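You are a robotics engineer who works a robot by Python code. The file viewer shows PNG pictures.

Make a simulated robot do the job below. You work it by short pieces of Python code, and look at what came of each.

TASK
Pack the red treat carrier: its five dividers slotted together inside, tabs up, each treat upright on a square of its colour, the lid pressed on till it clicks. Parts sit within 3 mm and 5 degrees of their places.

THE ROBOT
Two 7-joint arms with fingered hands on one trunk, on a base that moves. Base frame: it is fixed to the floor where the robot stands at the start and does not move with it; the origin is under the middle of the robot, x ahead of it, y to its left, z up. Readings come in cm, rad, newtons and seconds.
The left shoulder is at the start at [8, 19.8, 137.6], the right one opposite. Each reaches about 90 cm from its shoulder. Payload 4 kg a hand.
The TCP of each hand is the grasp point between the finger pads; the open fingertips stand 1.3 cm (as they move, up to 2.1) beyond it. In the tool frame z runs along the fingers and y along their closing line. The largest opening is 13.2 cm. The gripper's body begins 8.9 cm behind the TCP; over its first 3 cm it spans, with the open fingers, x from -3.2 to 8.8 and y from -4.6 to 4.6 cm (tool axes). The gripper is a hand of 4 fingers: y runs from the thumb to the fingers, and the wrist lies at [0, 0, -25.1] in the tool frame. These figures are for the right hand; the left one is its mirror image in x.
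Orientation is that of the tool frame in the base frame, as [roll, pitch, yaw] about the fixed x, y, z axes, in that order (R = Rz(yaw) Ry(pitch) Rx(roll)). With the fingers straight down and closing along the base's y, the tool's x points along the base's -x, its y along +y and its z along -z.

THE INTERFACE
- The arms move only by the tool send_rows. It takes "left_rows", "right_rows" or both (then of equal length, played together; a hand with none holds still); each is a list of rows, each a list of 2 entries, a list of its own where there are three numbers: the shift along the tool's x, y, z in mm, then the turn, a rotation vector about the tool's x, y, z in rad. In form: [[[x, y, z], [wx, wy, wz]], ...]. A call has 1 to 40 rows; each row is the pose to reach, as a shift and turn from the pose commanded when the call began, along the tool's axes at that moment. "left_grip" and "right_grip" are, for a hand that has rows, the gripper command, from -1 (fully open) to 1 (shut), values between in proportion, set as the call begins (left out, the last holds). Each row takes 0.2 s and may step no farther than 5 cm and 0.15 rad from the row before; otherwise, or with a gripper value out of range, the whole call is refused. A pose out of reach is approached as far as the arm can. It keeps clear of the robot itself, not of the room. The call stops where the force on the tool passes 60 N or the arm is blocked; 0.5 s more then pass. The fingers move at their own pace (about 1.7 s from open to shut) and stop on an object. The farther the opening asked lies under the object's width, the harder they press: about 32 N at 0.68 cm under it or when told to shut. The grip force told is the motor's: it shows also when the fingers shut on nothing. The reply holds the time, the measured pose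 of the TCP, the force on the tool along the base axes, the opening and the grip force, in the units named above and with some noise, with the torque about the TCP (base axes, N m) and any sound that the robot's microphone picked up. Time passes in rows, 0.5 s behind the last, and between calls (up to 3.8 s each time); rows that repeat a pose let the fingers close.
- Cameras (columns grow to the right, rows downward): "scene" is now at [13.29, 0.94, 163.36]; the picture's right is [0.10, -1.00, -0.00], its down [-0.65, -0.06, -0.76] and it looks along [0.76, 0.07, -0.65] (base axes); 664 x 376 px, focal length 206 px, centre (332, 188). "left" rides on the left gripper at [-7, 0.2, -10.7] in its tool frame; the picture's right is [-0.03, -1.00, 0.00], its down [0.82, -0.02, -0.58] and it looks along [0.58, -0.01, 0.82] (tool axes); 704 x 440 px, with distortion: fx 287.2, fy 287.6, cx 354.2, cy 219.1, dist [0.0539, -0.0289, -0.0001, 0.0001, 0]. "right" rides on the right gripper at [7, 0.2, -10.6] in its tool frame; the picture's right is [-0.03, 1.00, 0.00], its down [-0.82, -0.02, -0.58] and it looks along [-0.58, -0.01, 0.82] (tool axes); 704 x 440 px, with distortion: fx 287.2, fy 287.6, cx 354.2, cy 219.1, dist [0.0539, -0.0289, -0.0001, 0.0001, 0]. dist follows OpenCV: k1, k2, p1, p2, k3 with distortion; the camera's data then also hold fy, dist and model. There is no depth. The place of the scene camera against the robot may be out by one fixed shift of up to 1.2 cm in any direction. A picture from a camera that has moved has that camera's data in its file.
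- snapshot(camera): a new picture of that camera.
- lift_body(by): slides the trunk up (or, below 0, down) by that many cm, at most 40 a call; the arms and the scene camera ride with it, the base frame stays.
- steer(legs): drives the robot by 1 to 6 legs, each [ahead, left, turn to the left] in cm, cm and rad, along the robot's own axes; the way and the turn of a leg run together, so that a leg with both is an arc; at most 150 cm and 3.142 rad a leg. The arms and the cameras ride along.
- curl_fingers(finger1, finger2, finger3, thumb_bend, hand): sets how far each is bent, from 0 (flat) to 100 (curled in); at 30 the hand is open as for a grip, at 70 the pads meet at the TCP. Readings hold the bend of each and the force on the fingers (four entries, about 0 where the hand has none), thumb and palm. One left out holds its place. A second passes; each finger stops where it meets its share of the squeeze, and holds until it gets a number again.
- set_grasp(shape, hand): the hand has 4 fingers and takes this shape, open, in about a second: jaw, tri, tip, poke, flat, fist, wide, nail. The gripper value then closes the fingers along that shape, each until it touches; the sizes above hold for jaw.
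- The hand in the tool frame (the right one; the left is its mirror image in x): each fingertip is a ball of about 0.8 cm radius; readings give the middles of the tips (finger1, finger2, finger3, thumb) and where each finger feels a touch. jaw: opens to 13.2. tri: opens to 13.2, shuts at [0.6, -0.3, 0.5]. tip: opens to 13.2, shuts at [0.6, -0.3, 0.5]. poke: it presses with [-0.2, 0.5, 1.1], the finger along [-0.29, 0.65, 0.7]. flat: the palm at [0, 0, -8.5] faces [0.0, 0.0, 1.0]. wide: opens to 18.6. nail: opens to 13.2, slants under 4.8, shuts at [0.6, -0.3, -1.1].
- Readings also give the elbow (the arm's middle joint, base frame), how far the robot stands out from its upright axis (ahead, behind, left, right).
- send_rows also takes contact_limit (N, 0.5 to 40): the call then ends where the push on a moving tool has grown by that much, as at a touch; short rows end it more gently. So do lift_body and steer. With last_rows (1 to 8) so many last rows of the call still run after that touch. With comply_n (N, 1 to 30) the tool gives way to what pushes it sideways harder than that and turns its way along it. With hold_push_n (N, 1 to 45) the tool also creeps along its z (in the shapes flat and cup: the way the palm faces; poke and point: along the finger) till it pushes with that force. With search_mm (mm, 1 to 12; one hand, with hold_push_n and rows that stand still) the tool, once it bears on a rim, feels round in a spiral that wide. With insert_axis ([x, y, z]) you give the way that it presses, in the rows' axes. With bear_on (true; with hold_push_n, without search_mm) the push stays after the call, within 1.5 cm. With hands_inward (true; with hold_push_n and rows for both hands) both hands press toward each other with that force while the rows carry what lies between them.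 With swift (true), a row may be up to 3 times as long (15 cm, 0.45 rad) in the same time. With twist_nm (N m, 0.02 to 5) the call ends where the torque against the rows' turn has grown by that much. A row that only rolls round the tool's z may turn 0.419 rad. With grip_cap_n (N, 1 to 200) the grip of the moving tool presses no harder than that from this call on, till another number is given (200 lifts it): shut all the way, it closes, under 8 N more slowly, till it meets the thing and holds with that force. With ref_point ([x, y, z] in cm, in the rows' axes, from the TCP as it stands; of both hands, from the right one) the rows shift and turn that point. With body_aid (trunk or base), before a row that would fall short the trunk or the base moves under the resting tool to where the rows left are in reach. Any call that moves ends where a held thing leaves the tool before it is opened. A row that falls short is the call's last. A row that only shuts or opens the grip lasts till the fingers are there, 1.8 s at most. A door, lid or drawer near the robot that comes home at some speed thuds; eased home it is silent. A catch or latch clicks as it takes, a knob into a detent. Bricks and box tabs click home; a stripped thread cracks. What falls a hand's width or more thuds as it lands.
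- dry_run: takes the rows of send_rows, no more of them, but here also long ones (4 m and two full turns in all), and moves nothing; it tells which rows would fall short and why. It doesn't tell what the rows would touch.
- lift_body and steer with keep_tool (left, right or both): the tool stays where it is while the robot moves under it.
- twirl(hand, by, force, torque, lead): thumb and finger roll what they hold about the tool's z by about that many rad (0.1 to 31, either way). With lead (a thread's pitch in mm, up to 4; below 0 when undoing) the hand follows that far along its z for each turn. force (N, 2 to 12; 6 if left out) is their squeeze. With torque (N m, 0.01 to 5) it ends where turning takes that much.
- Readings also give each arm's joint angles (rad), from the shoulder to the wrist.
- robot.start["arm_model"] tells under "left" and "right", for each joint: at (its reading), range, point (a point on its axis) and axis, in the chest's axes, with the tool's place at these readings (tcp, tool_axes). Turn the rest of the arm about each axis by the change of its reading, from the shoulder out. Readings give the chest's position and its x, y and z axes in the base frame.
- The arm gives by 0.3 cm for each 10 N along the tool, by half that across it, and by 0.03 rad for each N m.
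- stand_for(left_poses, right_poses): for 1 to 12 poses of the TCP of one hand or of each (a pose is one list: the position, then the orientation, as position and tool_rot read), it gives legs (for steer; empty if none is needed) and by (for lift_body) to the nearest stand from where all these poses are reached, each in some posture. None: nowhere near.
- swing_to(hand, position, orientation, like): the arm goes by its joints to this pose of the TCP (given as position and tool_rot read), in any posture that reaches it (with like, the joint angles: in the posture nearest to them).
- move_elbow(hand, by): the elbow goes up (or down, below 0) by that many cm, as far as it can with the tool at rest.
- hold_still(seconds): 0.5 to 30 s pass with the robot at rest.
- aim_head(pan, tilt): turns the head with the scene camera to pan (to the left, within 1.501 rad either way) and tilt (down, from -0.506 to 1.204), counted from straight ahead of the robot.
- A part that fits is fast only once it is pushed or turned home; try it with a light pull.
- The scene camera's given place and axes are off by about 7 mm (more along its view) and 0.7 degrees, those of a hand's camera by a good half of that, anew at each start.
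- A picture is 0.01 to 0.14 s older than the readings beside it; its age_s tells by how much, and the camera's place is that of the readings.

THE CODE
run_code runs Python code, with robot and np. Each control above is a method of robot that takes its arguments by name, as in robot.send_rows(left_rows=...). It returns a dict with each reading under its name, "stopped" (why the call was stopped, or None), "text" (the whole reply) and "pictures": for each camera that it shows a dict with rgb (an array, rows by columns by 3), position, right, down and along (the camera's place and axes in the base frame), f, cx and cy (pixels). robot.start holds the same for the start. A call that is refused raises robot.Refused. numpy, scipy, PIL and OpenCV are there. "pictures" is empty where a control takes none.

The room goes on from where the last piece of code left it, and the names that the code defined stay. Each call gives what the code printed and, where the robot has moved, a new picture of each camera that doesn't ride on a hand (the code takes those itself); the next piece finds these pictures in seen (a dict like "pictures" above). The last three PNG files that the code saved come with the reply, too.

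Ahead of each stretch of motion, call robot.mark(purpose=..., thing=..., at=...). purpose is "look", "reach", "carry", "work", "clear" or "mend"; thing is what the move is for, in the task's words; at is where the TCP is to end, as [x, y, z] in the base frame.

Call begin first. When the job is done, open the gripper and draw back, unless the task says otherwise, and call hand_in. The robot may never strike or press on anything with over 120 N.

Request:
begin()

```text
The code runs in /workdir/runs/start0.
time: 0.0
left_position: [60.23, 15.29, 98.56]
left_tool_rot: [-3.14, -0.001, -3.141]
left_wrist_force: [0.0, -1.0, -0.1]
left_wrist_torque: [-0.02, 0.04, 0.01]
left_finger_gap: 13.21
left_grip_force: 0.1
left_shape: jaw
left_bend: [30.0, 30.0, 30.0, 30.0]
left_finger forces: [0.0, 0.0, 0.2, 0.1, 0.1, 0.0]
left_fingertips: [[-1.82, 7.43, 0.51], [1.76, 7.31, 0.51], [1.74, -7.37, 0.46], [-1.84, -7.4, 0.45]]
left_joint angles: [-0.086, 0.602, 0.119, 1.311, 1.946, 2.752, -2.681]
left_elbow: [31.05, 17.5, 113.63]
right_position: [34.77, -17.23, 102.65]
right_tool_rot: [3.141, 0.001, -3.141]
right_wrist_force: [-0.3, -0.2, 0.2]
right_wrist_torque: [0.0, 0.02, -0.01]
right_finger_gap: 13.19
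right_grip_force: 0.1
right_shape: jaw
right_bend: [30.0, 30.0, 30.0, 30.0]
right_finger forces: [0.0, 0.1, 0.1, 0.0, 0.0, 0.0]
right_fingertips: [[1.86, 7.39, 0.48], [-1.75, 7.38, 0.41], [-1.83, -7.34, 0.53], [1.78, -7.44, 0.5]]
right_joint angles: [-0.093, -1.031, 1.621, 1.457, 1.897, 2.806, 0.419]
right_elbow: [5.8, -19.73, 117.03]
trunk travel left (down, up): [-78.6, 5.4]
robot x, y, heading: [0.05, 0.13, -0.0]
stands out: [69.8, 27.5, 27.5, 27.5]
chest position: [0.31, 0.01, 137.5]
chest axes: [[1.0, 0.0, -0.002], [0.0, 1.0, 0.0001], [0.002, -0.0001, 1.0]]
head pan, tilt: [0.096, 0.707]
at 0 s; pictures: scene
```

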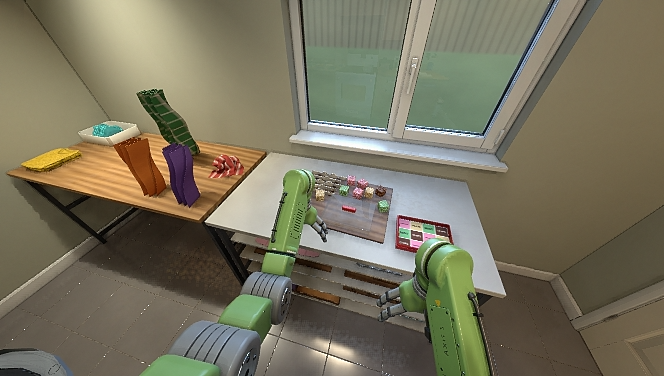

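```python
from PIL import Image
import cv2, json
print(robot.start.keys())
print({k:v for k,v in robot.start.items() if k not in('pictures','text')})
def save(p,name,crop=None,s=1):
    im=Image.fromarray(p['rgb'])
    if crop: im=im.crop(crop)
    im=im.resize((int(im.width*s),int(im.height*s)),Image.LANCZOS); im.save(name)
sc=robot.snapshot(camera='scene'); print(sc.keys(), sc['pictures'].keys())
S0=sc['pictures']['scene']
print({k:v for k,v in S0.items() if k!='rgb'})
save(S0,'s.png',(280,140,500,290),6)
L0=robot.snapshot(camera='left')['pictures']['left']; R0=robot.snapshot(camera='right')['pictures']['right']
save(L0,'l.png',s=2); save(R0,'r.png',s=2)
print({k:v for k,v in L0.items() if k!='rgb'})
```

```text
dict_keys(['stopped', 'text', 'time', 'left_position', 'left_tool_rot', 'left_wrist_force', 'left_wrist_torque', 'left_finger_gap', 'left_grip_force', 'left_shape', 'left_bend', 'left_finger forces', 'left_fingertips', 'left_joint angles', 'left_elbow', 'right_position', 'right_tool_rot', 'right_wrist_force', 'right_wrist_torque', 'right_finger_gap', 'right_grip_force', 'right_shape', 'right_bend', 'right_finger forces', 'right_fingertips', 'right_joint angles', 'right_elbow', 'trunk travel left (down, up)', 'robot x, y, heading', 'stands out', 'chest position', 'chest axes', 'head pan, tilt', 'pictures', 'arm_model'])
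{'stopped': None, 'time': 0.0, 'left_position': [60.23, 15.29, 98.56], 'left_tool_rot': [-3.14, -0.001, -3.141], 'left_wrist_force': [0.0, -1.0, -0.1], 'left_wrist_torque': [-0.02, 0.04, 0.01], 'left_finger_gap': 13.21, 'left_grip_force': 0.1, 'left_shape': 'jaw', 'left_bend': [30.0, 30.0, 30.0, 30.0], 'left_finger forces': [0.0, 0.0, 0.2, 0.1, 0.1, 0.0], 'left_fingertips': [[-1.82, 7.43, 0.51], [1.76, 7.31, 0.51], [1.74, -7.37, 0.46], [-1.84, -7.4, 0.45]], 'left_joint angles': [-0.086, 0.602, 0.119, 1.311, 1.946, 2.752, -2.681], 'left_elbow': [31.05, 17.5, 113.63], 'right_position': [34.77, -17.23, 102.65], 'right_tool_rot': [3.141, 0.001, -3.141], 'right_wrist_force': [-0.3, -0.2, 0.2], 'right_wrist_torque': [0.0, 0.02, -0.01], 'right_finger_gap': 13.19, 'right_grip_force': 0.1, 'right_shape': 'jaw', 'right_bend': [30.0, 30.0, 30.0, 30.0], 'right_finger forces': [0.0, 0.1, 0.1, 0.0, 0.0, 0.0], 'right_fingertips': [[1.86, 7.39, 0.48], [-1.75, 7.38, 0.41], [-1.83, -7.34, 0.53], [1.78, -7.44, 0.5]], 'right_joint angles': [-0.093, -1.031, 1.621, 1.457, 1.897, 2.806, 0.419], 'right_elbow': [5.8, -19.73, 117.03], 'trunk travel left (down, up)': [-78.6, 5.4], 'robot x, y, heading': [0.05, 0.13, -0.0], 'stands out': [69.8, 27.5, 27.5, 27.5], 'chest position': [0.31, 0.01, 137.5], 'chest axes': [[1.0, 0.0, -0.002], [0.0, 1.0, 0.0001], [0.002, -0.0001, 1.0]], 'head pan, tilt': [0.096, 0.707], 'arm_model': {'left': {'at': [-0.08517, 0.60284, 0.11868, 1.30987, 1.94657, 2.75186, -2.68065], 'range': [[-1.8675, 1.8675], [-1.15192, 2.16421], [-0.45379, 1.65806], [0.03491, 2.56563], [-2.86234, 2.86234], [-2.86234, 2.86234], [-3.00197, 3.00197]], 'point': [[7.7, 19.77, 10.03], [7.72, 19.77, 0.03], [17.23, 18.96, -13.79], [31.0, 17.78, -23.99], [41.31, 16.91, -22.86], [59.81, 15.33, -13.6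], [59.83, 15.33, -20.6]], 'axis': [[-0.002, 0.0001, 1.0], [-0.085, -0.9964, -0.0001], [-0.085, -0.9964, -0.0001], [-0.085, -0.9964, -0.0001], [-0.8917, 0.0761, -0.4462], [-0.7771, 0.3853, 0.4977], [-0.0031, 0.0002, 1.0]], 'slides': [False, False, False, False, False, False, False], 'tcp': [59.89, 15.32, -38.73], 'tool_axes': [[-1.0, 0.0, -0.0031], [0.0, 1.0, -0.0002], [0.0031, -0.0002, -1.0]]}, 'right': {'at': [-0.09285, -1.03114, 1.62106, 1.45787, 1.89735, 2.80631, 0.41958], 'range': [[-1.8675, 1.8675], [-1.15192, 2.16421], [-0.45379, 1.65806], [0.03491, 2.56563], [-2.86234, 2.86234], [-2.86234, 2.86234], [-3.00197, 3.00197]], 'point': [[7.7, -19.74, 10.04], [7.72, -19.74, 0.03], [-6.61, -21.07, -8.63], [5.7, -19.93, -20.55], [15.98, -18.97, -19.25], [34.31, -17.26, -9.68], [34.34, -17.26, -16.68]], 'axis': [[0.002, -0.0001, -1.0], [0.0927, -0.9957, 0.0003], [0.0927, -0.9957, 0.0003], [0.0927, -0.9957, 0.0003], [0.8836, 0.0824, 0.461], [0.7927, 0.3527, -0.4973], [0.0035, 0.0003, -1.0]], 'slides': [False, False, False, False, False, False, False], 'tcp': [34.4, -17.26, -34.82], 'tool_axes': [[-1.0, 0.0002, -0.0035], [0.0002, 1.0, 0.0003], [0.0035, 0.0003, -1.0]]}}}
dict_keys(['stopped', 'text', 'taken', 'pictures']) dict_keys(['scene'])
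{'position': array([ 13.29,   0.94, 163.36]), 'right': array([ 9.600e-02, -9.954e-01, -3.000e-04]), 'down': array([-0.6475, -0.0622, -0.7595]), 'along': array([ 0.756 ,  0.0731, -0.6505]), 'f': 205.9, 'cx': 332.0, 'cy': 188.0, 'age_s': 0.032}
{'position': array([ 67.26,  15.5 , 109.19]), 'right': array([ 2.540e-02, -9.997e-01, -2.000e-04]), 'down': array([-0.8153, -0.0209,  0.5787]), 'along': array([-0.5785, -0.0146, -0.8156]), 'f': 287.2, 'cx': 354.2, 'cy': 219.1, 'fy': 287.6, 'dist': array([ 0.0539, -0.0289, -0.0001,  0.0001,  0.    ]), 'model': 'radial', 'age_s': 0.018}
at 0 s; pictures: s.png, l.png, r.png
```

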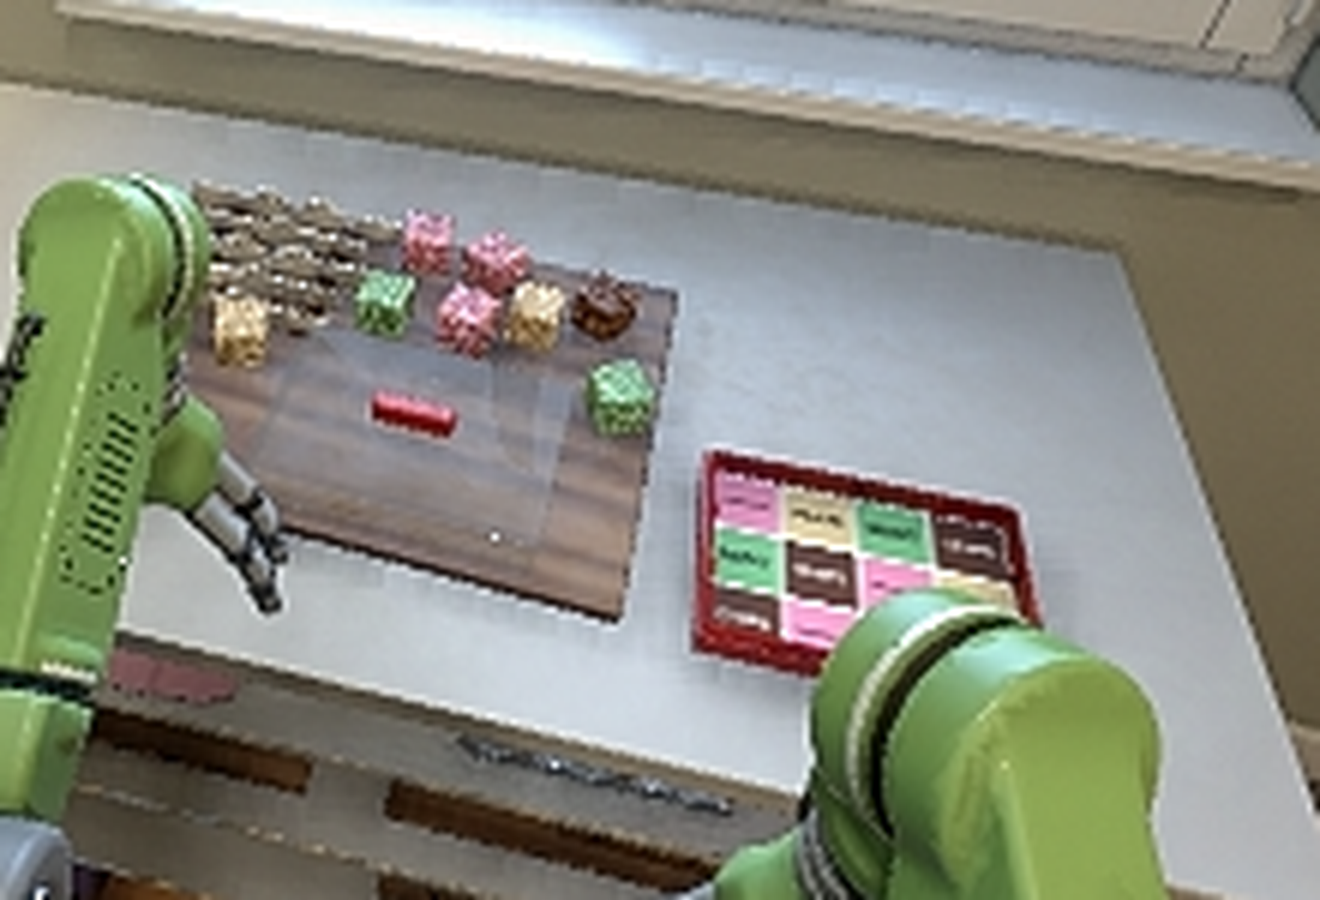

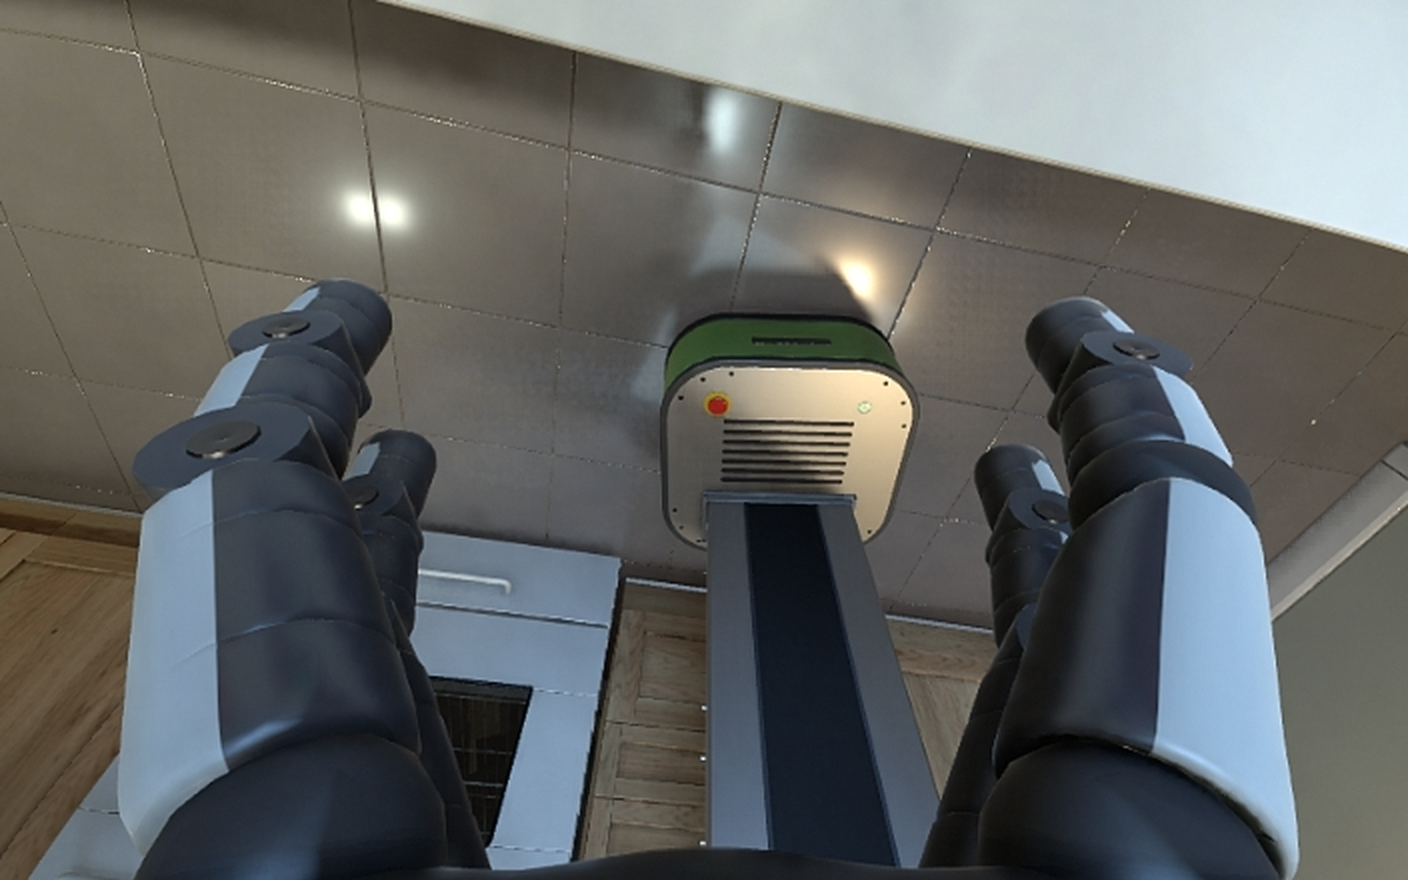

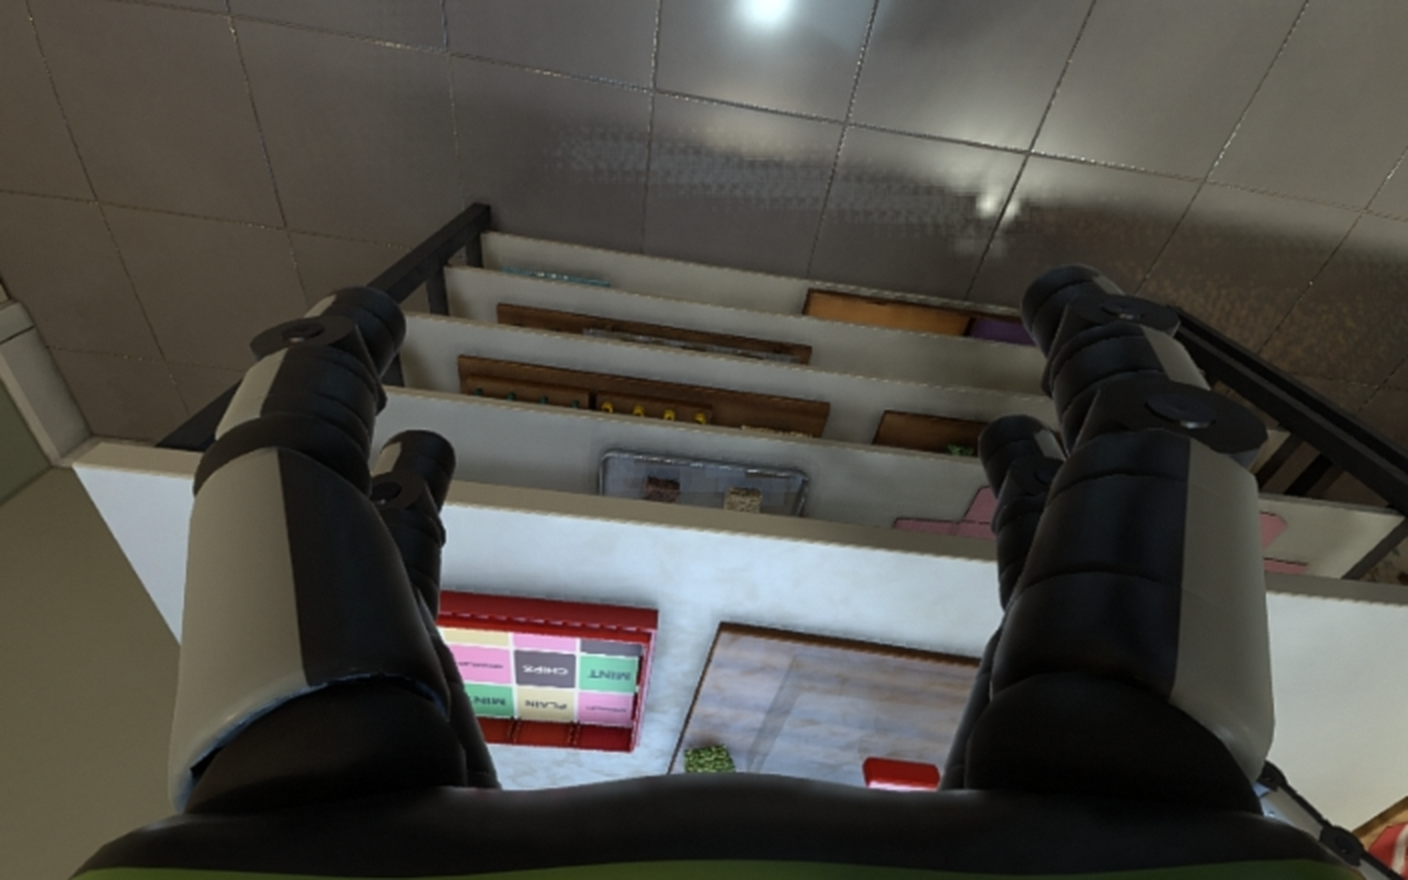

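```python
from scipy.spatial.transform import Rotation as Rot
from PIL import ImageDraw
def ray(p,u,v):
    if 'dist' in p:
        K=np.array([[p['f'],0,p['cx']],[0,p['fy'],p['cy']],[0,0,1]])
        x,y=cv2.undistortPoints(np.array([[[u,v]]],float),K,np.array(p['dist'],float))[0,0]
    else: x,y=(u-p['cx'])/p['f'],(v-p['cy'])/p['f']
    d=x*np.array(p['right'])+y*np.array(p['down'])+np.array(p['along'])
    return np.array(p['position'],float),d/np.linalg.norm(d)
def onz(p,u,v,z):
    o,d=ray(p,u,v); return o+d*(z-o[2])/d[2]
def proj(p,X):
    X=np.atleast_2d(np.array(X,float))-p['position']
    x=X@p['right']/(X@p['along']); y=X@p['down']/(X@p['along'])
    if 'dist' in p:
        k1,k2,p1,p2,k3=p['dist']; r2=x*x+y*y; g=1+k1*r2+k2*r2*r2+k3*r2**3
        x,y=x*g+2*p1*x*y+p2*(r2+2*x*x), y*g+p1*(r2+2*y*y)+2*p2*x*y
        return np.c_[x*p['f']+p['cx'],y*p['fy']+p['cy']]
    return np.c_[x*p['f']+p['cx'],y*p['f']+p['cy']]
def tri(obs):
    A=np.zeros((3,3));b=np.zeros(3);rs=[]
    for p,u,v in obs:
        o,d=ray(p,u,v);M=np.eye(3)-np.outer(d,d);A+=M;b+=M@o;rs.append((o,M))
    X=np.linalg.solve(A,b); return X,[round(float(np.linalg.norm(M@(X-o))),2) for o,M in rs]
def zoom(p,name,crop,s,step=10,gamma=1.0,pts=None,grid=True):
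    rgb=p['rgb'] if isinstance(p,dict) else p
    if gamma!=1: rgb=(255*(rgb/255.)**gamma).astype(np.uint8)
    im=Image.fromarray(rgb).crop(crop); im=im.resize((int(im.width*s),int(im.height*s)),Image.BICUBIC)
    d=ImageDraw.Draw(im)
    if grid:
      for u in range((crop[0]//step+1)*step,crop[2],step):
        x=(u-crop[0]+.5)*s; d.line([(x,0),(x,8)],fill=(255,255,0)); d.text((x+2,8),str(u),fill=(255,255,0))
      for v in range((crop[1]//step+1)*step,crop[3],step):
        y=(v-crop[1]+.5)*s; d.line([(0,y),(8,y)],fill=(255,255,0)); d.text((10,y-4),str(v),fill=(255,255,0))
    if pts is not None:
        for u,v in pts:
            x=(u-crop[0]+.5)*s;y=(v-crop[1]+.5)*s
            d.line([(x-5,y),(x+5,y)],fill=(0,255,255));d.line([(x,y-5),(x,y+5)],fill=(0,255,255))
    im.save(name)
np.set_printoptions(precision=2,suppress=True,linewidth=160)
# board near-right corner, carrier near-left top corner, handle
def sz(x,y): return 280+x/6-.5,140+y/6-.5
def rz(x,y): return x/2-.5,y/2-.5
print(tri([(S0,*sz(620,618)),(R0,*rz(722,625))]))
print(tri([(S0,*sz(708,452)),(R0,*rz(632,750))]))
print(tri([(S0,*sz(413,405)),(R0,*rz(900,775))]))
print(tri([(S0,505,296),(R0,*rz(73,465))]))
zoom(S0,'s.png',(300,160,400,225),14)
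zoom(R0,'r.png',(200,270,500,410),5,step=20)
```

```text
(array([ 72.85, -17.33,  79.7 ]), [0.33, 0.33])
(array([ 89.43, -26.55,  82.15]), [0.22, 0.22])
(array([89.28, -0.01, 85.24]), [0.38, 0.38])
(array([ 51.99, -61.61,  81.03]), [0.31, 0.31])
at 0 s; pictures: s.png, r.png
```

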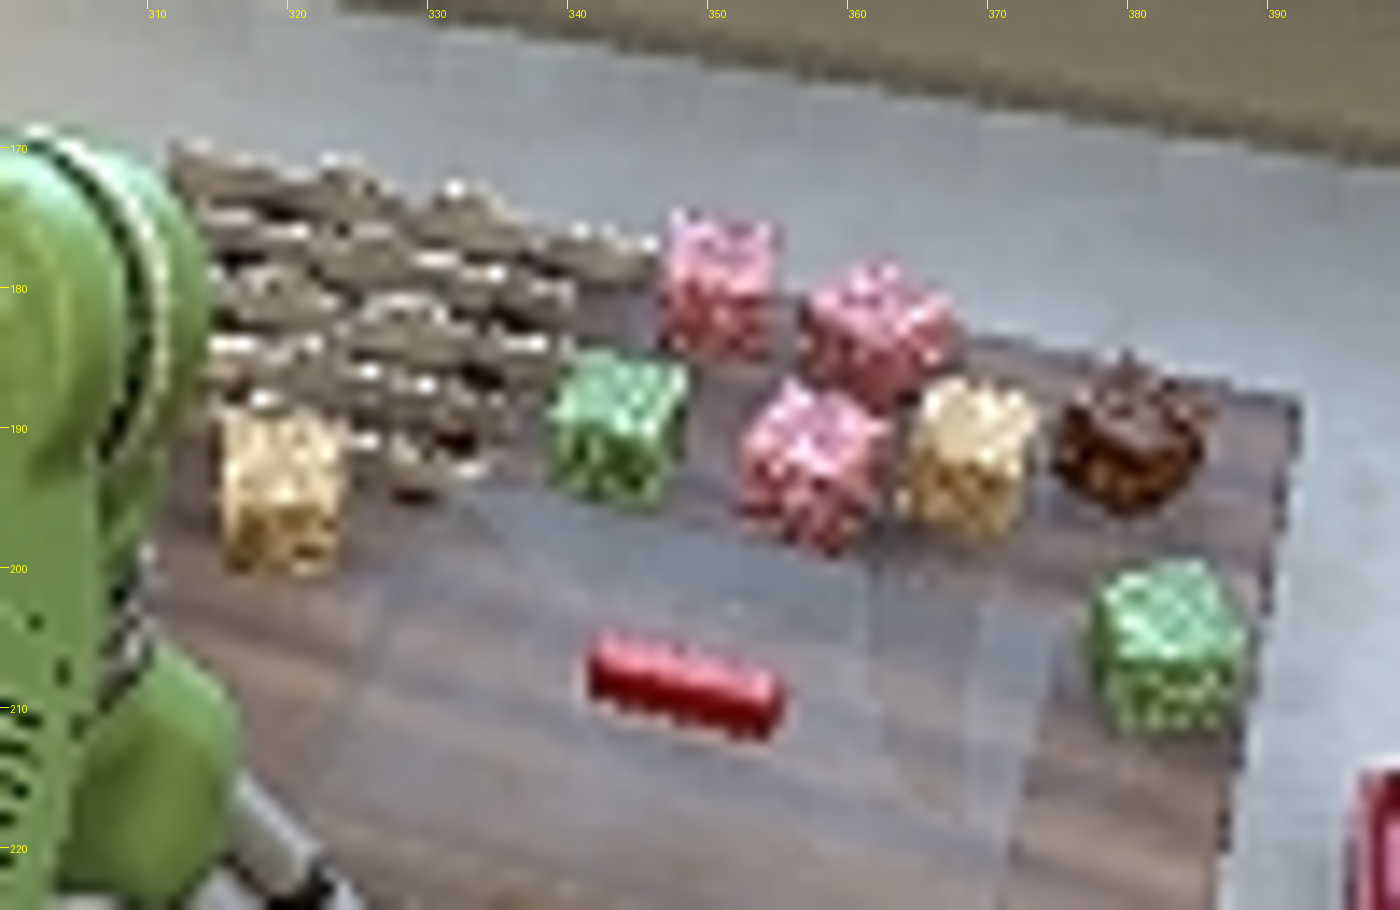

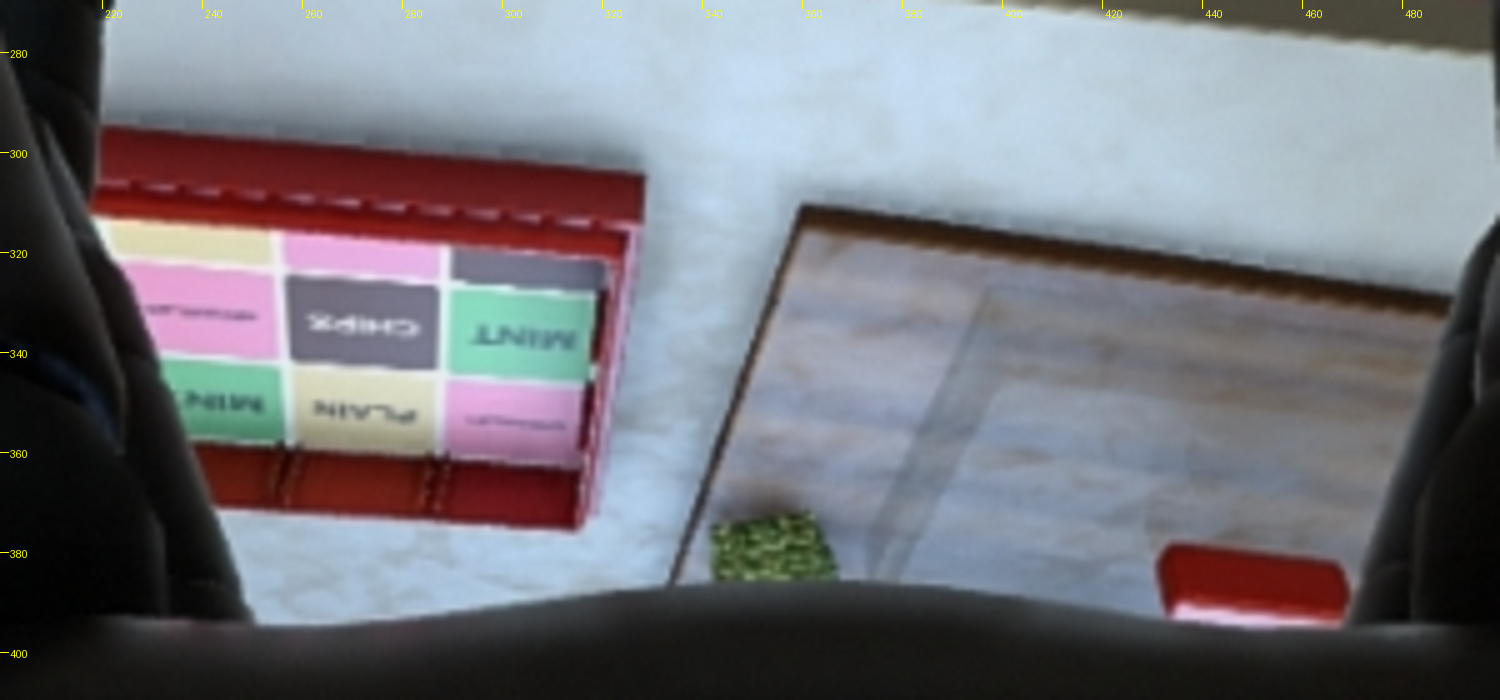

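```python
for zt in (78,79.5,81):
  print('z',zt)
  print(' edge R0',[onz(R0,*rz(*q),zt) for q in [(75,465),(450,503),(990,560),(1400,603)]])
  print(' edge L0',[onz(L0,*rz(*q),zt) for q in [(385,0),(900,122),(1404,245)]])
  print(' edge S',[onz(S0,*q,zt) for q in [(505,296),(410,271),(300,246),(206,223),(466,181),(268,152)]])
z=80
for n,q,zz in [('board NR',(620,612),80),('board FR',(678,290),80),('carNL',(695,625),82.5),('carFL',(708,452),82.5),('carFR',(1018,505),82.5),('handle',(413,405),86),
  ('pink1',(428,230),84),('pink2',(495,252),84),('green1',(385,292),84),('pink3',(468,308),84),('plain',(537,302),84),('choc',(605,300),84),('green2',(620,383),84),('plain2',(240,318),84),('rack FR',(395,232),84),('rack FL',(195,188),84),('rack NR',(330,320),84)]:
    print(n,onz(S0,*sz(*q),zz))
zoom(S0,'s.png',(180,120,520,340),4,step=20)
```

```text
z 78
 edge R0 [array([ 53.92, -65.71,  78.  ]), array([ 58.54, -38.74,  78.  ]), array([66.33,  6.37, 78.  ]), array([73.04, 45.53, 78.  ])]
 edge L0 [array([67.63, 29.31, 78.  ]), array([63.72,  6.4 , 78.  ]), array([ 58.68, -21.57,  78.  ])]
 edge S [array([ 53.73, -63.81,  78.  ]), array([ 60.7 , -28.42,  78.  ]), array([68.46, 21.71, 78.  ]), array([77.6, 74.5, 78. ]), array([128.1 , -77.28,  78.  ]), array([151.71,  65.81,  78.  ])]
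z 79.5
 edge R0 [array([ 52.81, -63.63,  79.5 ]), array([ 57.24, -37.81,  79.5 ]), array([64.69,  5.37, 79.5 ]), array([71.11, 42.86, 79.5 ])]
 edge L0 [array([67.61, 28.64, 79.5 ]), array([63.89,  6.84, 79.5 ]), array([ 59.1 , -19.79,  79.5 ])]
 edge S [array([ 53.02, -62.68,  79.5 ]), array([ 59.86, -27.9 ,  79.5 ]), array([67.49, 21.34, 79.5 ]), array([76.47, 73.21, 79.5 ]), array([126.09, -75.9 ,  79.5 ]), array([149.28,  64.67,  79.5 ])]
z 81
 edge R0 [array([ 51.7 , -61.56,  81.  ]), array([ 55.93, -36.89,  81.  ]), array([63.05,  4.37, 81.  ]), array([69.19, 40.19, 81.  ])]
 edge L0 [array([67.59, 27.98, 81.  ]), array([64.06,  7.28, 81.  ]), array([ 59.51, -18.01,  81.  ])]
 edge S [array([ 52.31, -61.54,  81.  ]), array([ 59.03, -27.39,  81.  ]), array([66.52, 20.98, 81.  ]), array([75.34, 71.91, 81.  ]), array([124.07, -74.53,  81.  ]), array([146.85,  63.53,  81.  ])]
board NR [ 73.4  -17.62  80.  ]
board FR [113.93 -27.19  80.  ]
carNL [ 70.96 -22.67  82.5 ]
carFL [ 89.03 -26.21  82.5 ]
carFR [ 85.49 -51.17  82.5 ]
handle [88.85 -0.31 86.  ]
pink1 [116.43  -0.99  84.  ]
pink2 [113.4   -7.92  84.  ]
green1 [106.03   2.97  84.  ]
pink3 [104.42  -5.19  84.  ]
plain [105.95 -11.9   84.  ]
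choc [106.89 -18.54  84.  ]
green2 [ 95.38 -18.96  84.  ]
plain2 [100.85  16.66  84.  ]
rack FR [115.76   2.44  84.  ]
rack FL [121.51  24.59  84.  ]
rack NR [101.39   8.01  84.  ]
at 0 s; pictures: s.png
```

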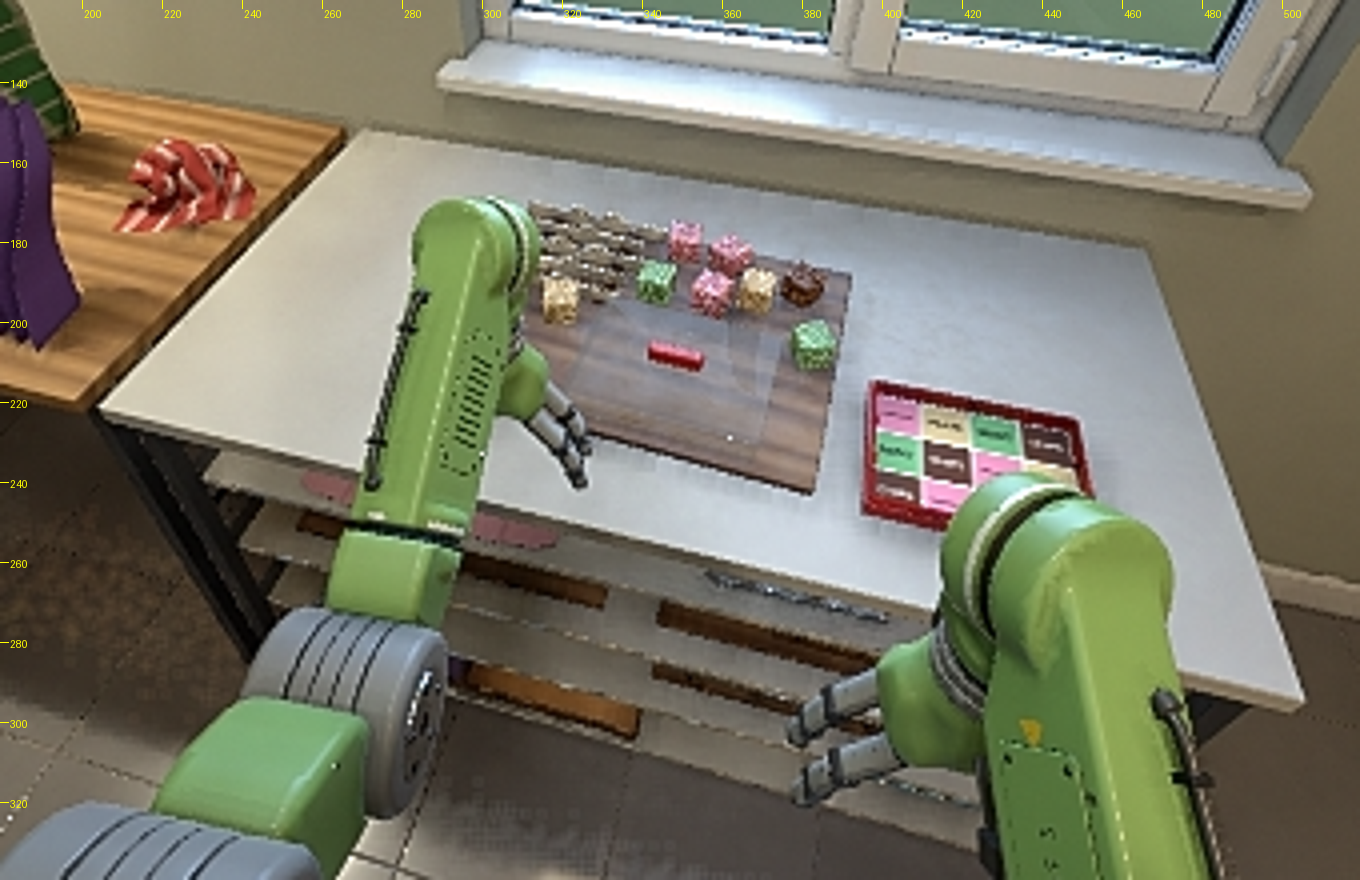

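```python
TH=-0.172
U=np.array([np.cos(TH),np.sin(TH),0]);V=np.array([-np.sin(TH),np.cos(TH),0])
def uv(X): X=np.array(X);return np.array([X@U,X@V,X[2]])
def xy(u,v,z): return u*U+v*V+np.array([0,0,z])
def pose(X,yaw): return list(map(float,X))+[np.pi,0,float(yaw)]
for nm,ps in [('rack far',[pose([118,13,86],TH+np.pi/2)]),('rack far b',[pose([118,13,86],TH-np.pi/2)]),('pink',[pose([116,-1,83],TH+np.pi)]),('all',[pose([118,13,86],TH+np.pi/2),pose([116,-1,83],TH+np.pi),pose([78,-37,86],TH+np.pi/2),pose([83,-47,83],TH+np.pi)])]:
    for h in('left','right'):
        try:
            r=robot.stand_for(**{h+'_poses':ps}); print(nm,h,r['text'])
        except Exception as e: print(nm,h,e)
# shelves
print('leg foot R0',uv(onz(R0,*rz(482,207),0)))
zoom(R0,'r.png',(180,80,560,300),4,step=20,gamma=0.7)
zoom(S0,'s.png',(200,210,440,376),6,step=20,gamma=0.7)
print(uv(onz(L0,*rz(680,335),28)),[onz(L0,*rz(790,365),zz) for zz in (20,25,30,35,40)])
```

```text
rack far left legs: [[37.5, 7.5, 0.0], [0.0, 0.0, -1.047]]
by: -20.0
rack far right legs: [[37.5, 15.0, 0.0], [0.0, 0.0, 1.047]]
by: -20.0
rack far b left legs: [[37.5, 7.5, 0.0], [0.0, 0.0, -1.047]]
by: -20.0
rack far b right legs: [[37.5, 15.0, 0.0], [0.0, 0.0, 1.047]]
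by: -20.0
pink left legs: [[37.5, 0.0, 0.0], [0.0, 0.0, -1.047]]
by: -30.0
pink right legs: [[37.5, 0.0, 0.0], [0.0, 0.0, 1.047]]
by: -30.0
all left legs: [[37.5, 0.0, 0.0], [0.0, 0.0, -1.047]]
by: -20.0
all right legs: None
by: None
leg foot R0 [ 63.64 -49.73   0.  ]
[25.42 23.75 28.  ] [array([20.17,  0.28, 20.  ]), array([22.81,  1.13, 25.  ]), array([25.45,  1.99, 30.  ]), array([28.09,  2.84, 35.  ]), array([30.73,  3.69, 40.  ])]
at 0 s; pictures: scene, r.png, s.png
```

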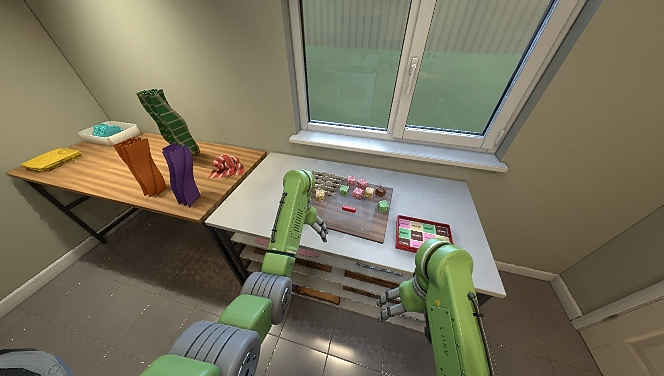

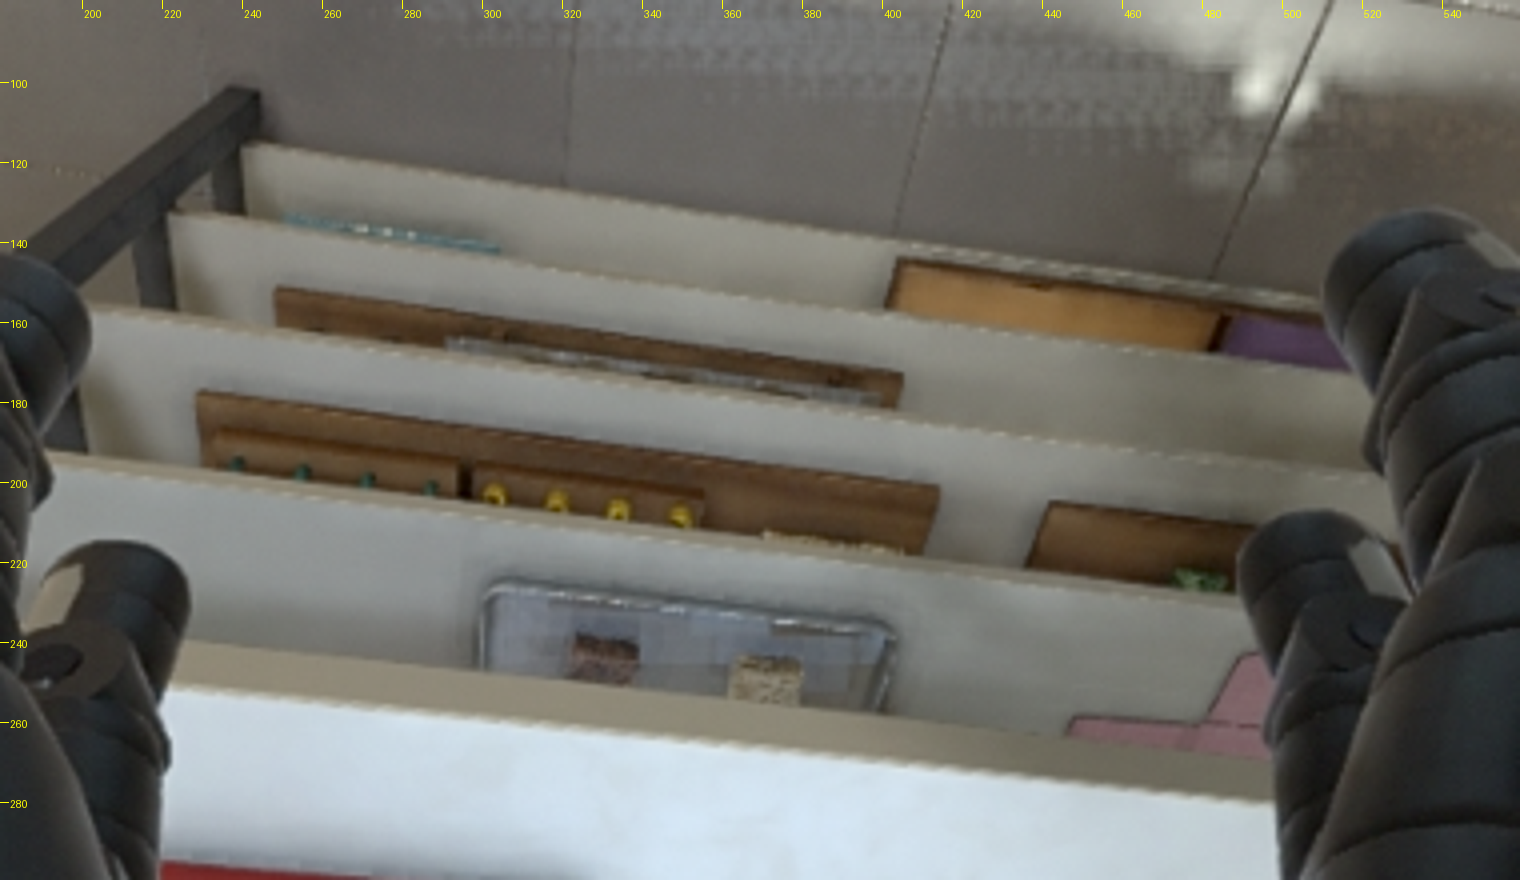

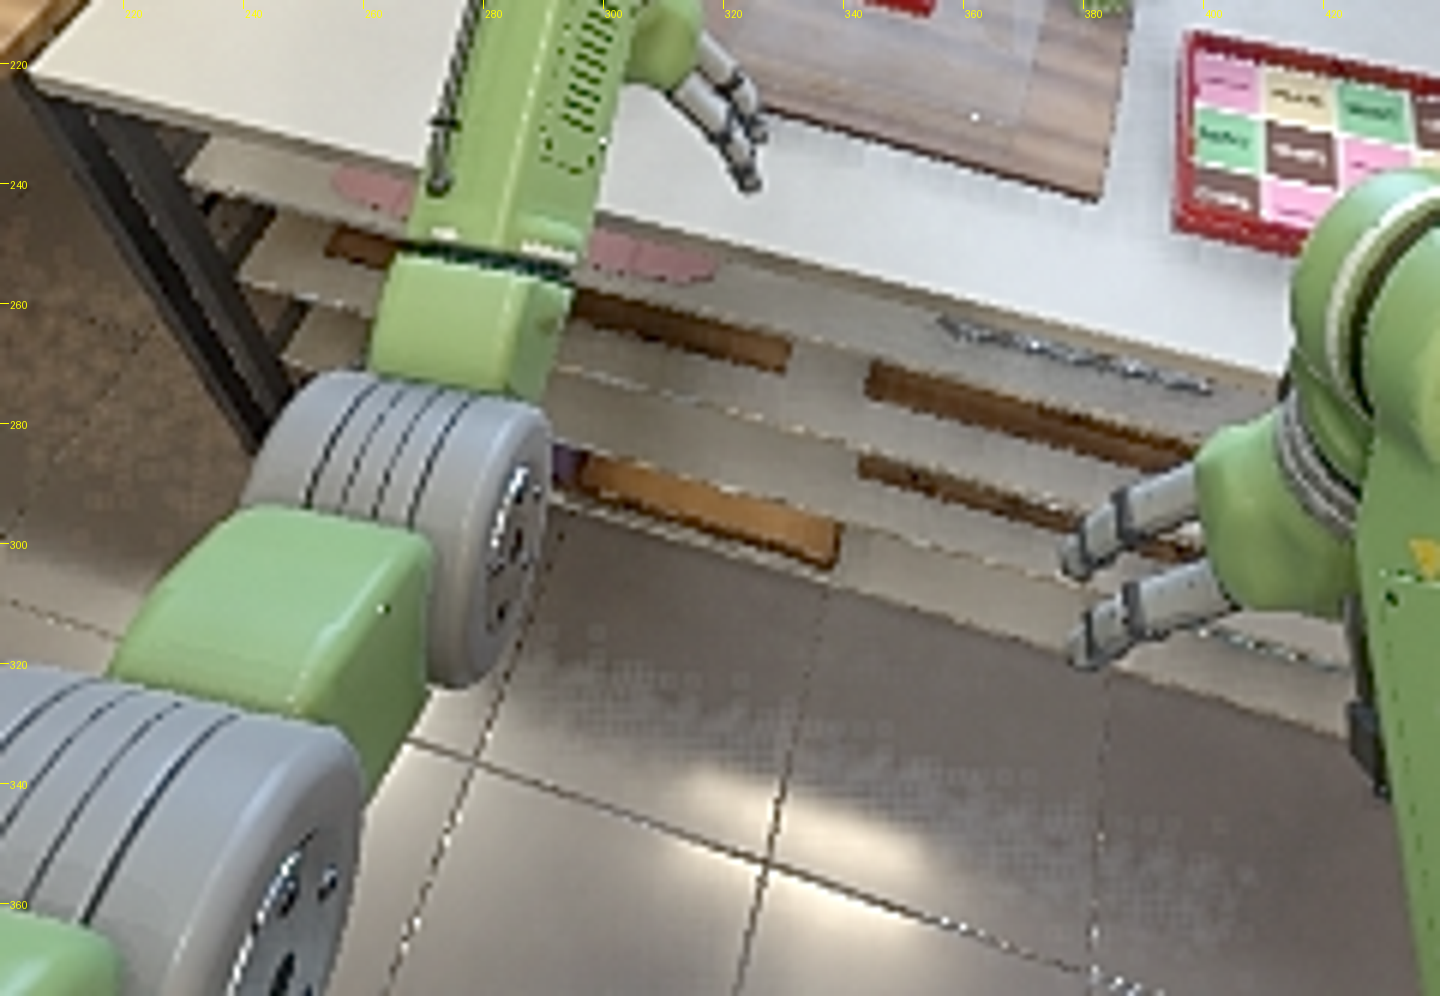

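```python
def line_uz(a,b):
    # both rays hit one line running along V
    (o1,d1),(o2,d2)=ray(*a),ray(*b)
    o1,d1,o2,d2=[uv(q)[[0,2]] for q in(o1,d1,o2,d2)]
    t=np.linalg.solve(np.c_[d1,-d2],o2-o1); return o1+t[0]*d1
print('low shelf',line_uz((R0,300,124),(S0,380,318)))
print('shelf2',line_uz((R0,300,145),(S0,350,297)))
print('shelf3',line_uz((R0,300,170),(S0,330,280)))
print('shelf4',line_uz((R0,300,206),(S0,330,265.5)))
print('top',line_uz((R0,300,261),(S0,400,267.5)), line_uz((L0,450,61),(S0,400,267.5)))
```

```text
low shelf [ 26.93 123.62]
shelf2 [ 269.31 -473.98]
shelf3 [82.98  9.09]
shelf4 [73.05 49.33]
top [65.73 77.09] [61.98 83.21]
at 0 s; pictures: none, as the robot has not moved
```

```python
print('wall right',uv(onz(S0,560,279,0)),uv(onz(S0,600,372,0)))
def leg_to(r,X,head):
    x,y,h=r['robot x, y, heading']; D=np.array([X[0]-x,X[1]-y]); th=head-h
    a=-h-th/2; w=np.array([[np.cos(a),-np.sin(a)],[np.sin(a),np.cos(a)]])@D
    if abs(th)>1e-4: w*= (th/2)/np.sin(th/2)
    return [float(w[0]),float(w[1]),float(th)]
def show(r,keys=('stopped','time','left_position','left_tool_rot','left_wrist_force','left_finger_gap','left_grip_force','left_joint angles','left_elbow','robot x, y, heading','chest position')):
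    print({k:r.get(k) for k in keys})
    ex=[l for l in r['text'].split('\n') if not l.startswith(('left_','right_','time','trunk t','robot x','stands','chest','head'))]
    if ex: print('  EXTRA:',ex)
lg=leg_to(robot.start,xy(24,24,0),TH-np.pi/2); print(lg)
robot.mark(purpose='reach',thing='dividers',at=list(map(float,xy(39.3,-36,98.5))))
r=robot.steer(legs=[lg]); show(r); print(uv([*r['robot x, y, heading'][:2],0]))
r=robot.aim_head(pan=1.4,tilt=0.85); show(r)
S1=robot.snapshot(camera='scene')['pictures']['scene']
zoom(S1,'s.png',(200,80,520,280),4.5,step=20)
```

```text
wall right [ 136.88 -152.86    0.  ] [  76.41 -145.16    0.  ]
[3.3964440752513547, 38.368426571028714, -1.7427963267948965]
{'stopped': None, 'time': 4.8, 'left_position': [31.17, -42.85, 98.68], 'left_tool_rot': [3.141, -0.002, 1.371], 'left_wrist_force': [0.1, 0.2, 1.0], 'left_finger_gap': 13.21, 'left_grip_force': 0.1, 'left_joint angles': [-0.086, 0.604, 0.119, 1.307, 1.946, 2.752, -2.681], 'left_elbow': [39.56, -14.85, 113.39], 'robot x, y, heading': [28.76, 19.3, -1.775], 'chest position': [28.32, 19.06, 137.7]}
  EXTRA: ['cut short: leg 1']
[25.03 23.94  0.  ]
{'stopped': None, 'time': 6.6, 'left_position': [31.2, -42.88, 98.65], 'left_tool_rot': [3.141, -0.002, 1.371], 'left_wrist_force': [0.2, 0.2, 0.2], 'left_finger_gap': 13.21, 'left_grip_force': 0.1, 'left_joint angles': [-0.086, 0.606, 0.117, 1.307, 1.948, 2.751, -2.679], 'left_elbow': [39.56, -14.85, 113.39], 'robot x, y, heading': [28.76, 19.3, -1.775], 'chest position': [28.35, 19.03, 137.7]}
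at 7 s; pictures: scene, s.png
```

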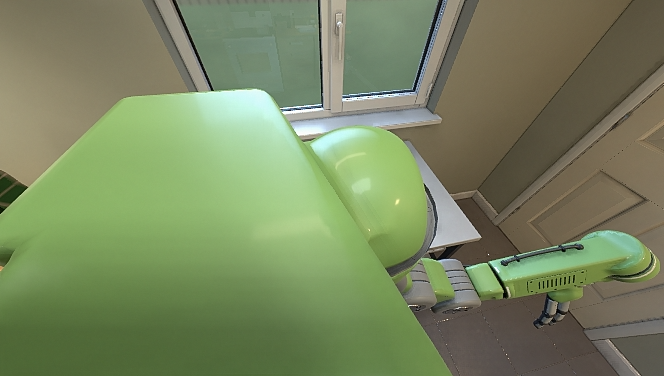

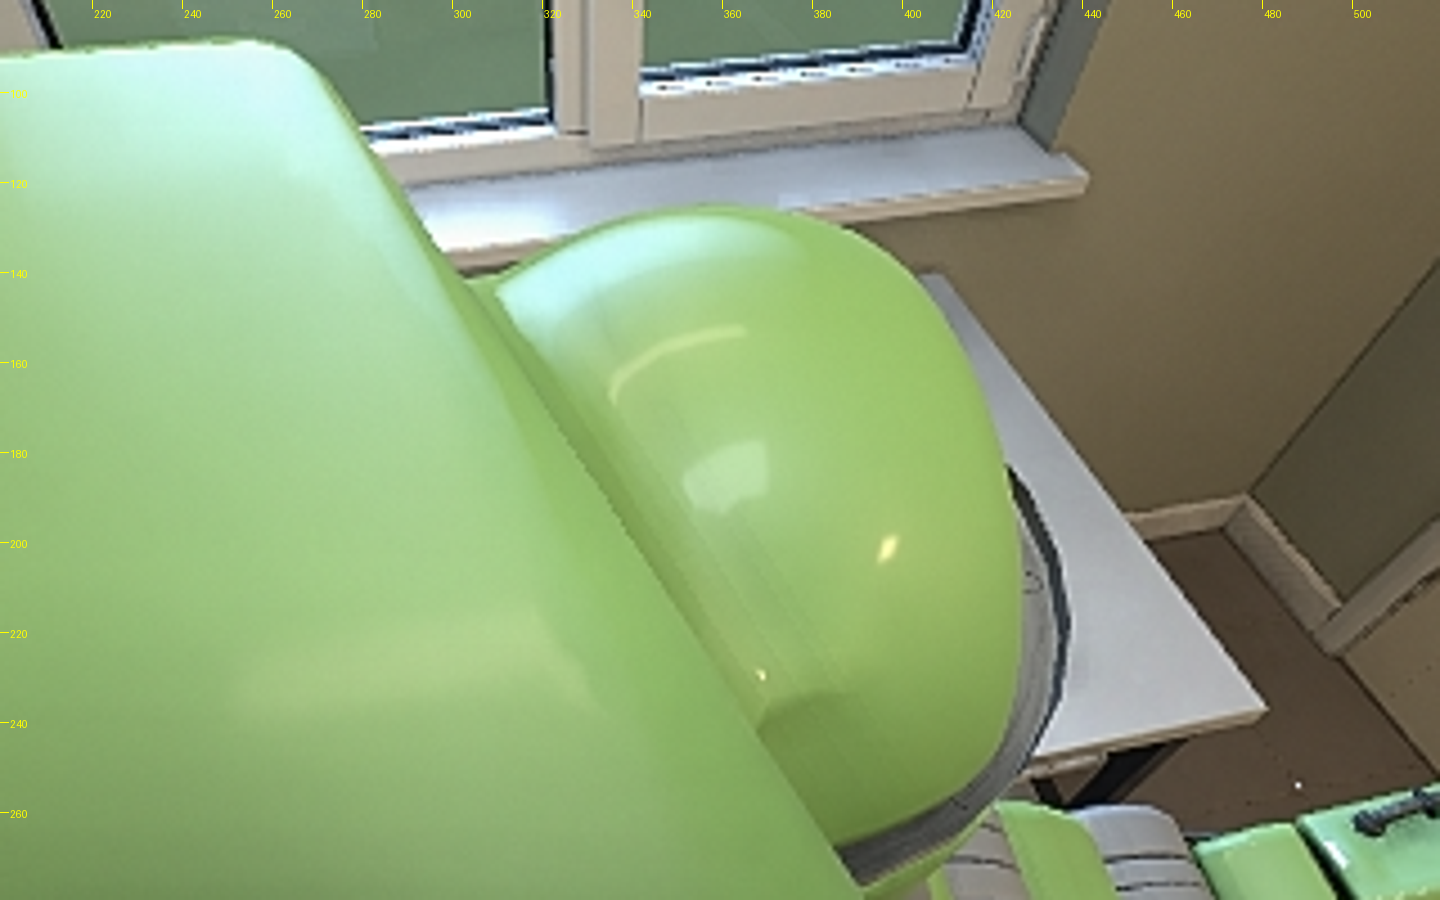

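```python
print(r['text'])
X,e=tri([(S1,480.5,236.5),(S0,505,295.5),(R0,*rz(73,465))]);print(X,uv(X),e)
X,e=tri([(S1,408.5,140),(S0,466,181)]);print(X,uv(X),e)
X,e=tri([(S1,440.5,118),(S0,507,166.5)]);print('sill',X,uv(X),e)
AM=robot.start['arm_model']
def fk(q,hand='left'):
    m=AM[hand];R=np.eye(3);t=np.zeros(3);P=[];A=[]
    for i in range(7):
        p=np.array(m['point'][i]);a=np.array(m['axis'][i]);a=a/np.linalg.norm(a)
        P.append(R@p+t);A.append(R@a)
        Ri=Rot.from_rotvec(a*(q[i]-m['at'][i])).as_matrix()
        t=R@(p-Ri@p)+t;R=R@Ri
    return R@np.array(m['tcp'])+t,R@np.array(m['tool_axes']).T,np.array(P),np.array(A)
from scipy.optimize import least_squares
def ik(Xc,Rc,q0,hand='left',w=0.02,margin=0.03):
    rg=np.array(AM[hand]['range']);q0=np.clip(q0,rg[:,0]+margin+1e-3,rg[:,1]-margin-1e-3)
    def f(q):
        x,R,_,_=fk(q,hand);return np.r_[x-Xc,30*Rot.from_matrix(R@Rc.T).as_rotvec(),w*(q-q0)]
    s=least_squares(f,q0,bounds=(rg[:,0]+margin,rg[:,1]-margin));return s.x,np.linalg.norm(s.fun[:6])
def Rd(yaw): return Rot.from_euler('xyz',[np.pi,0,yaw]).as_matrix()
def chest(r): return np.array(r['chest position']),np.array(r['chest axes']).T
c,Rc=chest(r);x,R,P,A=fk(r['left_joint angles']);print(c+Rc@x,r['left_position'],Rot.from_matrix(Rc@R).as_euler('xyz'),c+Rc@P[3])
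L1=robot.snapshot(camera='left')['pictures']['left'];R1=robot.snapshot(camera='right')['pictures']['right']
save(L1,'l.png',s=2);save(R1,'r.png',s=1)
```

```text
time: 6.6
left_position: [31.2, -42.88, 98.65]
left_tool_rot: [3.141, -0.002, 1.371]
left_wrist_force: [0.2, 0.2, 0.2]
left_wrist_torque: [0.0, 0.01, -0.02]
left_finger_gap: 13.21
left_grip_force: 0.1
left_shape: jaw
left_bend: [30.0, 30.0, 30.0, 30.0]
left_finger forces: [0.1, 0.0, 0.1, 0.1, 0.0, 0.0]
left_fingertips: [[-1.82, 7.43, 0.51], [1.76, 7.31, 0.51], [1.74, -7.37, 0.46], [-1.84, -7.4, 0.45]]
left_joint angles: [-0.086, 0.606, 0.117, 1.307, 1.948, 2.751, -2.679]
left_elbow: [39.56, -14.85, 113.39]
right_position: [4.38, -11.31, 102.64]
right_tool_rot: [3.141, -0.001, 1.371]
right_wrist_force: [0.2, 0.1, 0.5]
right_wrist_torque: [-0.03, 0.0, 0.02]
right_finger_gap: 13.19
right_grip_force: 0.0
right_shape: jaw
right_bend: [30.0, 30.0, 30.0, 30.0]
right_finger forces: [0.0, 0.0, 0.0, 0.0, 0.1, 0.0]
right_fingertips: [[1.86, 7.39, 0.48], [-1.75, 7.38, 0.41], [-1.83, -7.34, 0.53], [1.78, -7.44, 0.5]]
right_joint angles: [-0.091, -1.031, 1.623, 1.456, 1.897, 2.806, 0.417]
right_elbow: [7.67, 17.64, 117.11]
trunk travel left (down, up): [-78.6, 5.4]
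robot x, y, heading: [28.76, 19.3, -1.775]
stands out: [69.8, 27.5, 27.5, 27.5]
chest position: [28.35, 19.03, 137.7]
chest axes: [[-0.1998, -0.9798, -0.002], [0.9798, -0.1998, 0.0001], [-0.0005, -0.002, 1.0]]
head pan, tilt: [1.4, 0.85]
[ 52.89 -63.04  79.98] [ 62.9  -53.06  79.98] [0.45, 0.55, 0.43]
[119.68 -71.54  84.26] [130.16 -50.    84.26] [0.0, 0.0]
sill [114.44 -84.7   99.48] [127.25 -63.86  99.48] [0.03, 0.03]
[ 31.35 -42.66  98.86] [31.2, -42.88, 98.65] [-3.14 -0.    1.37] [ 39.55 -14.9  113.7 ]
at 7 s; pictures: l.png, r.png
```

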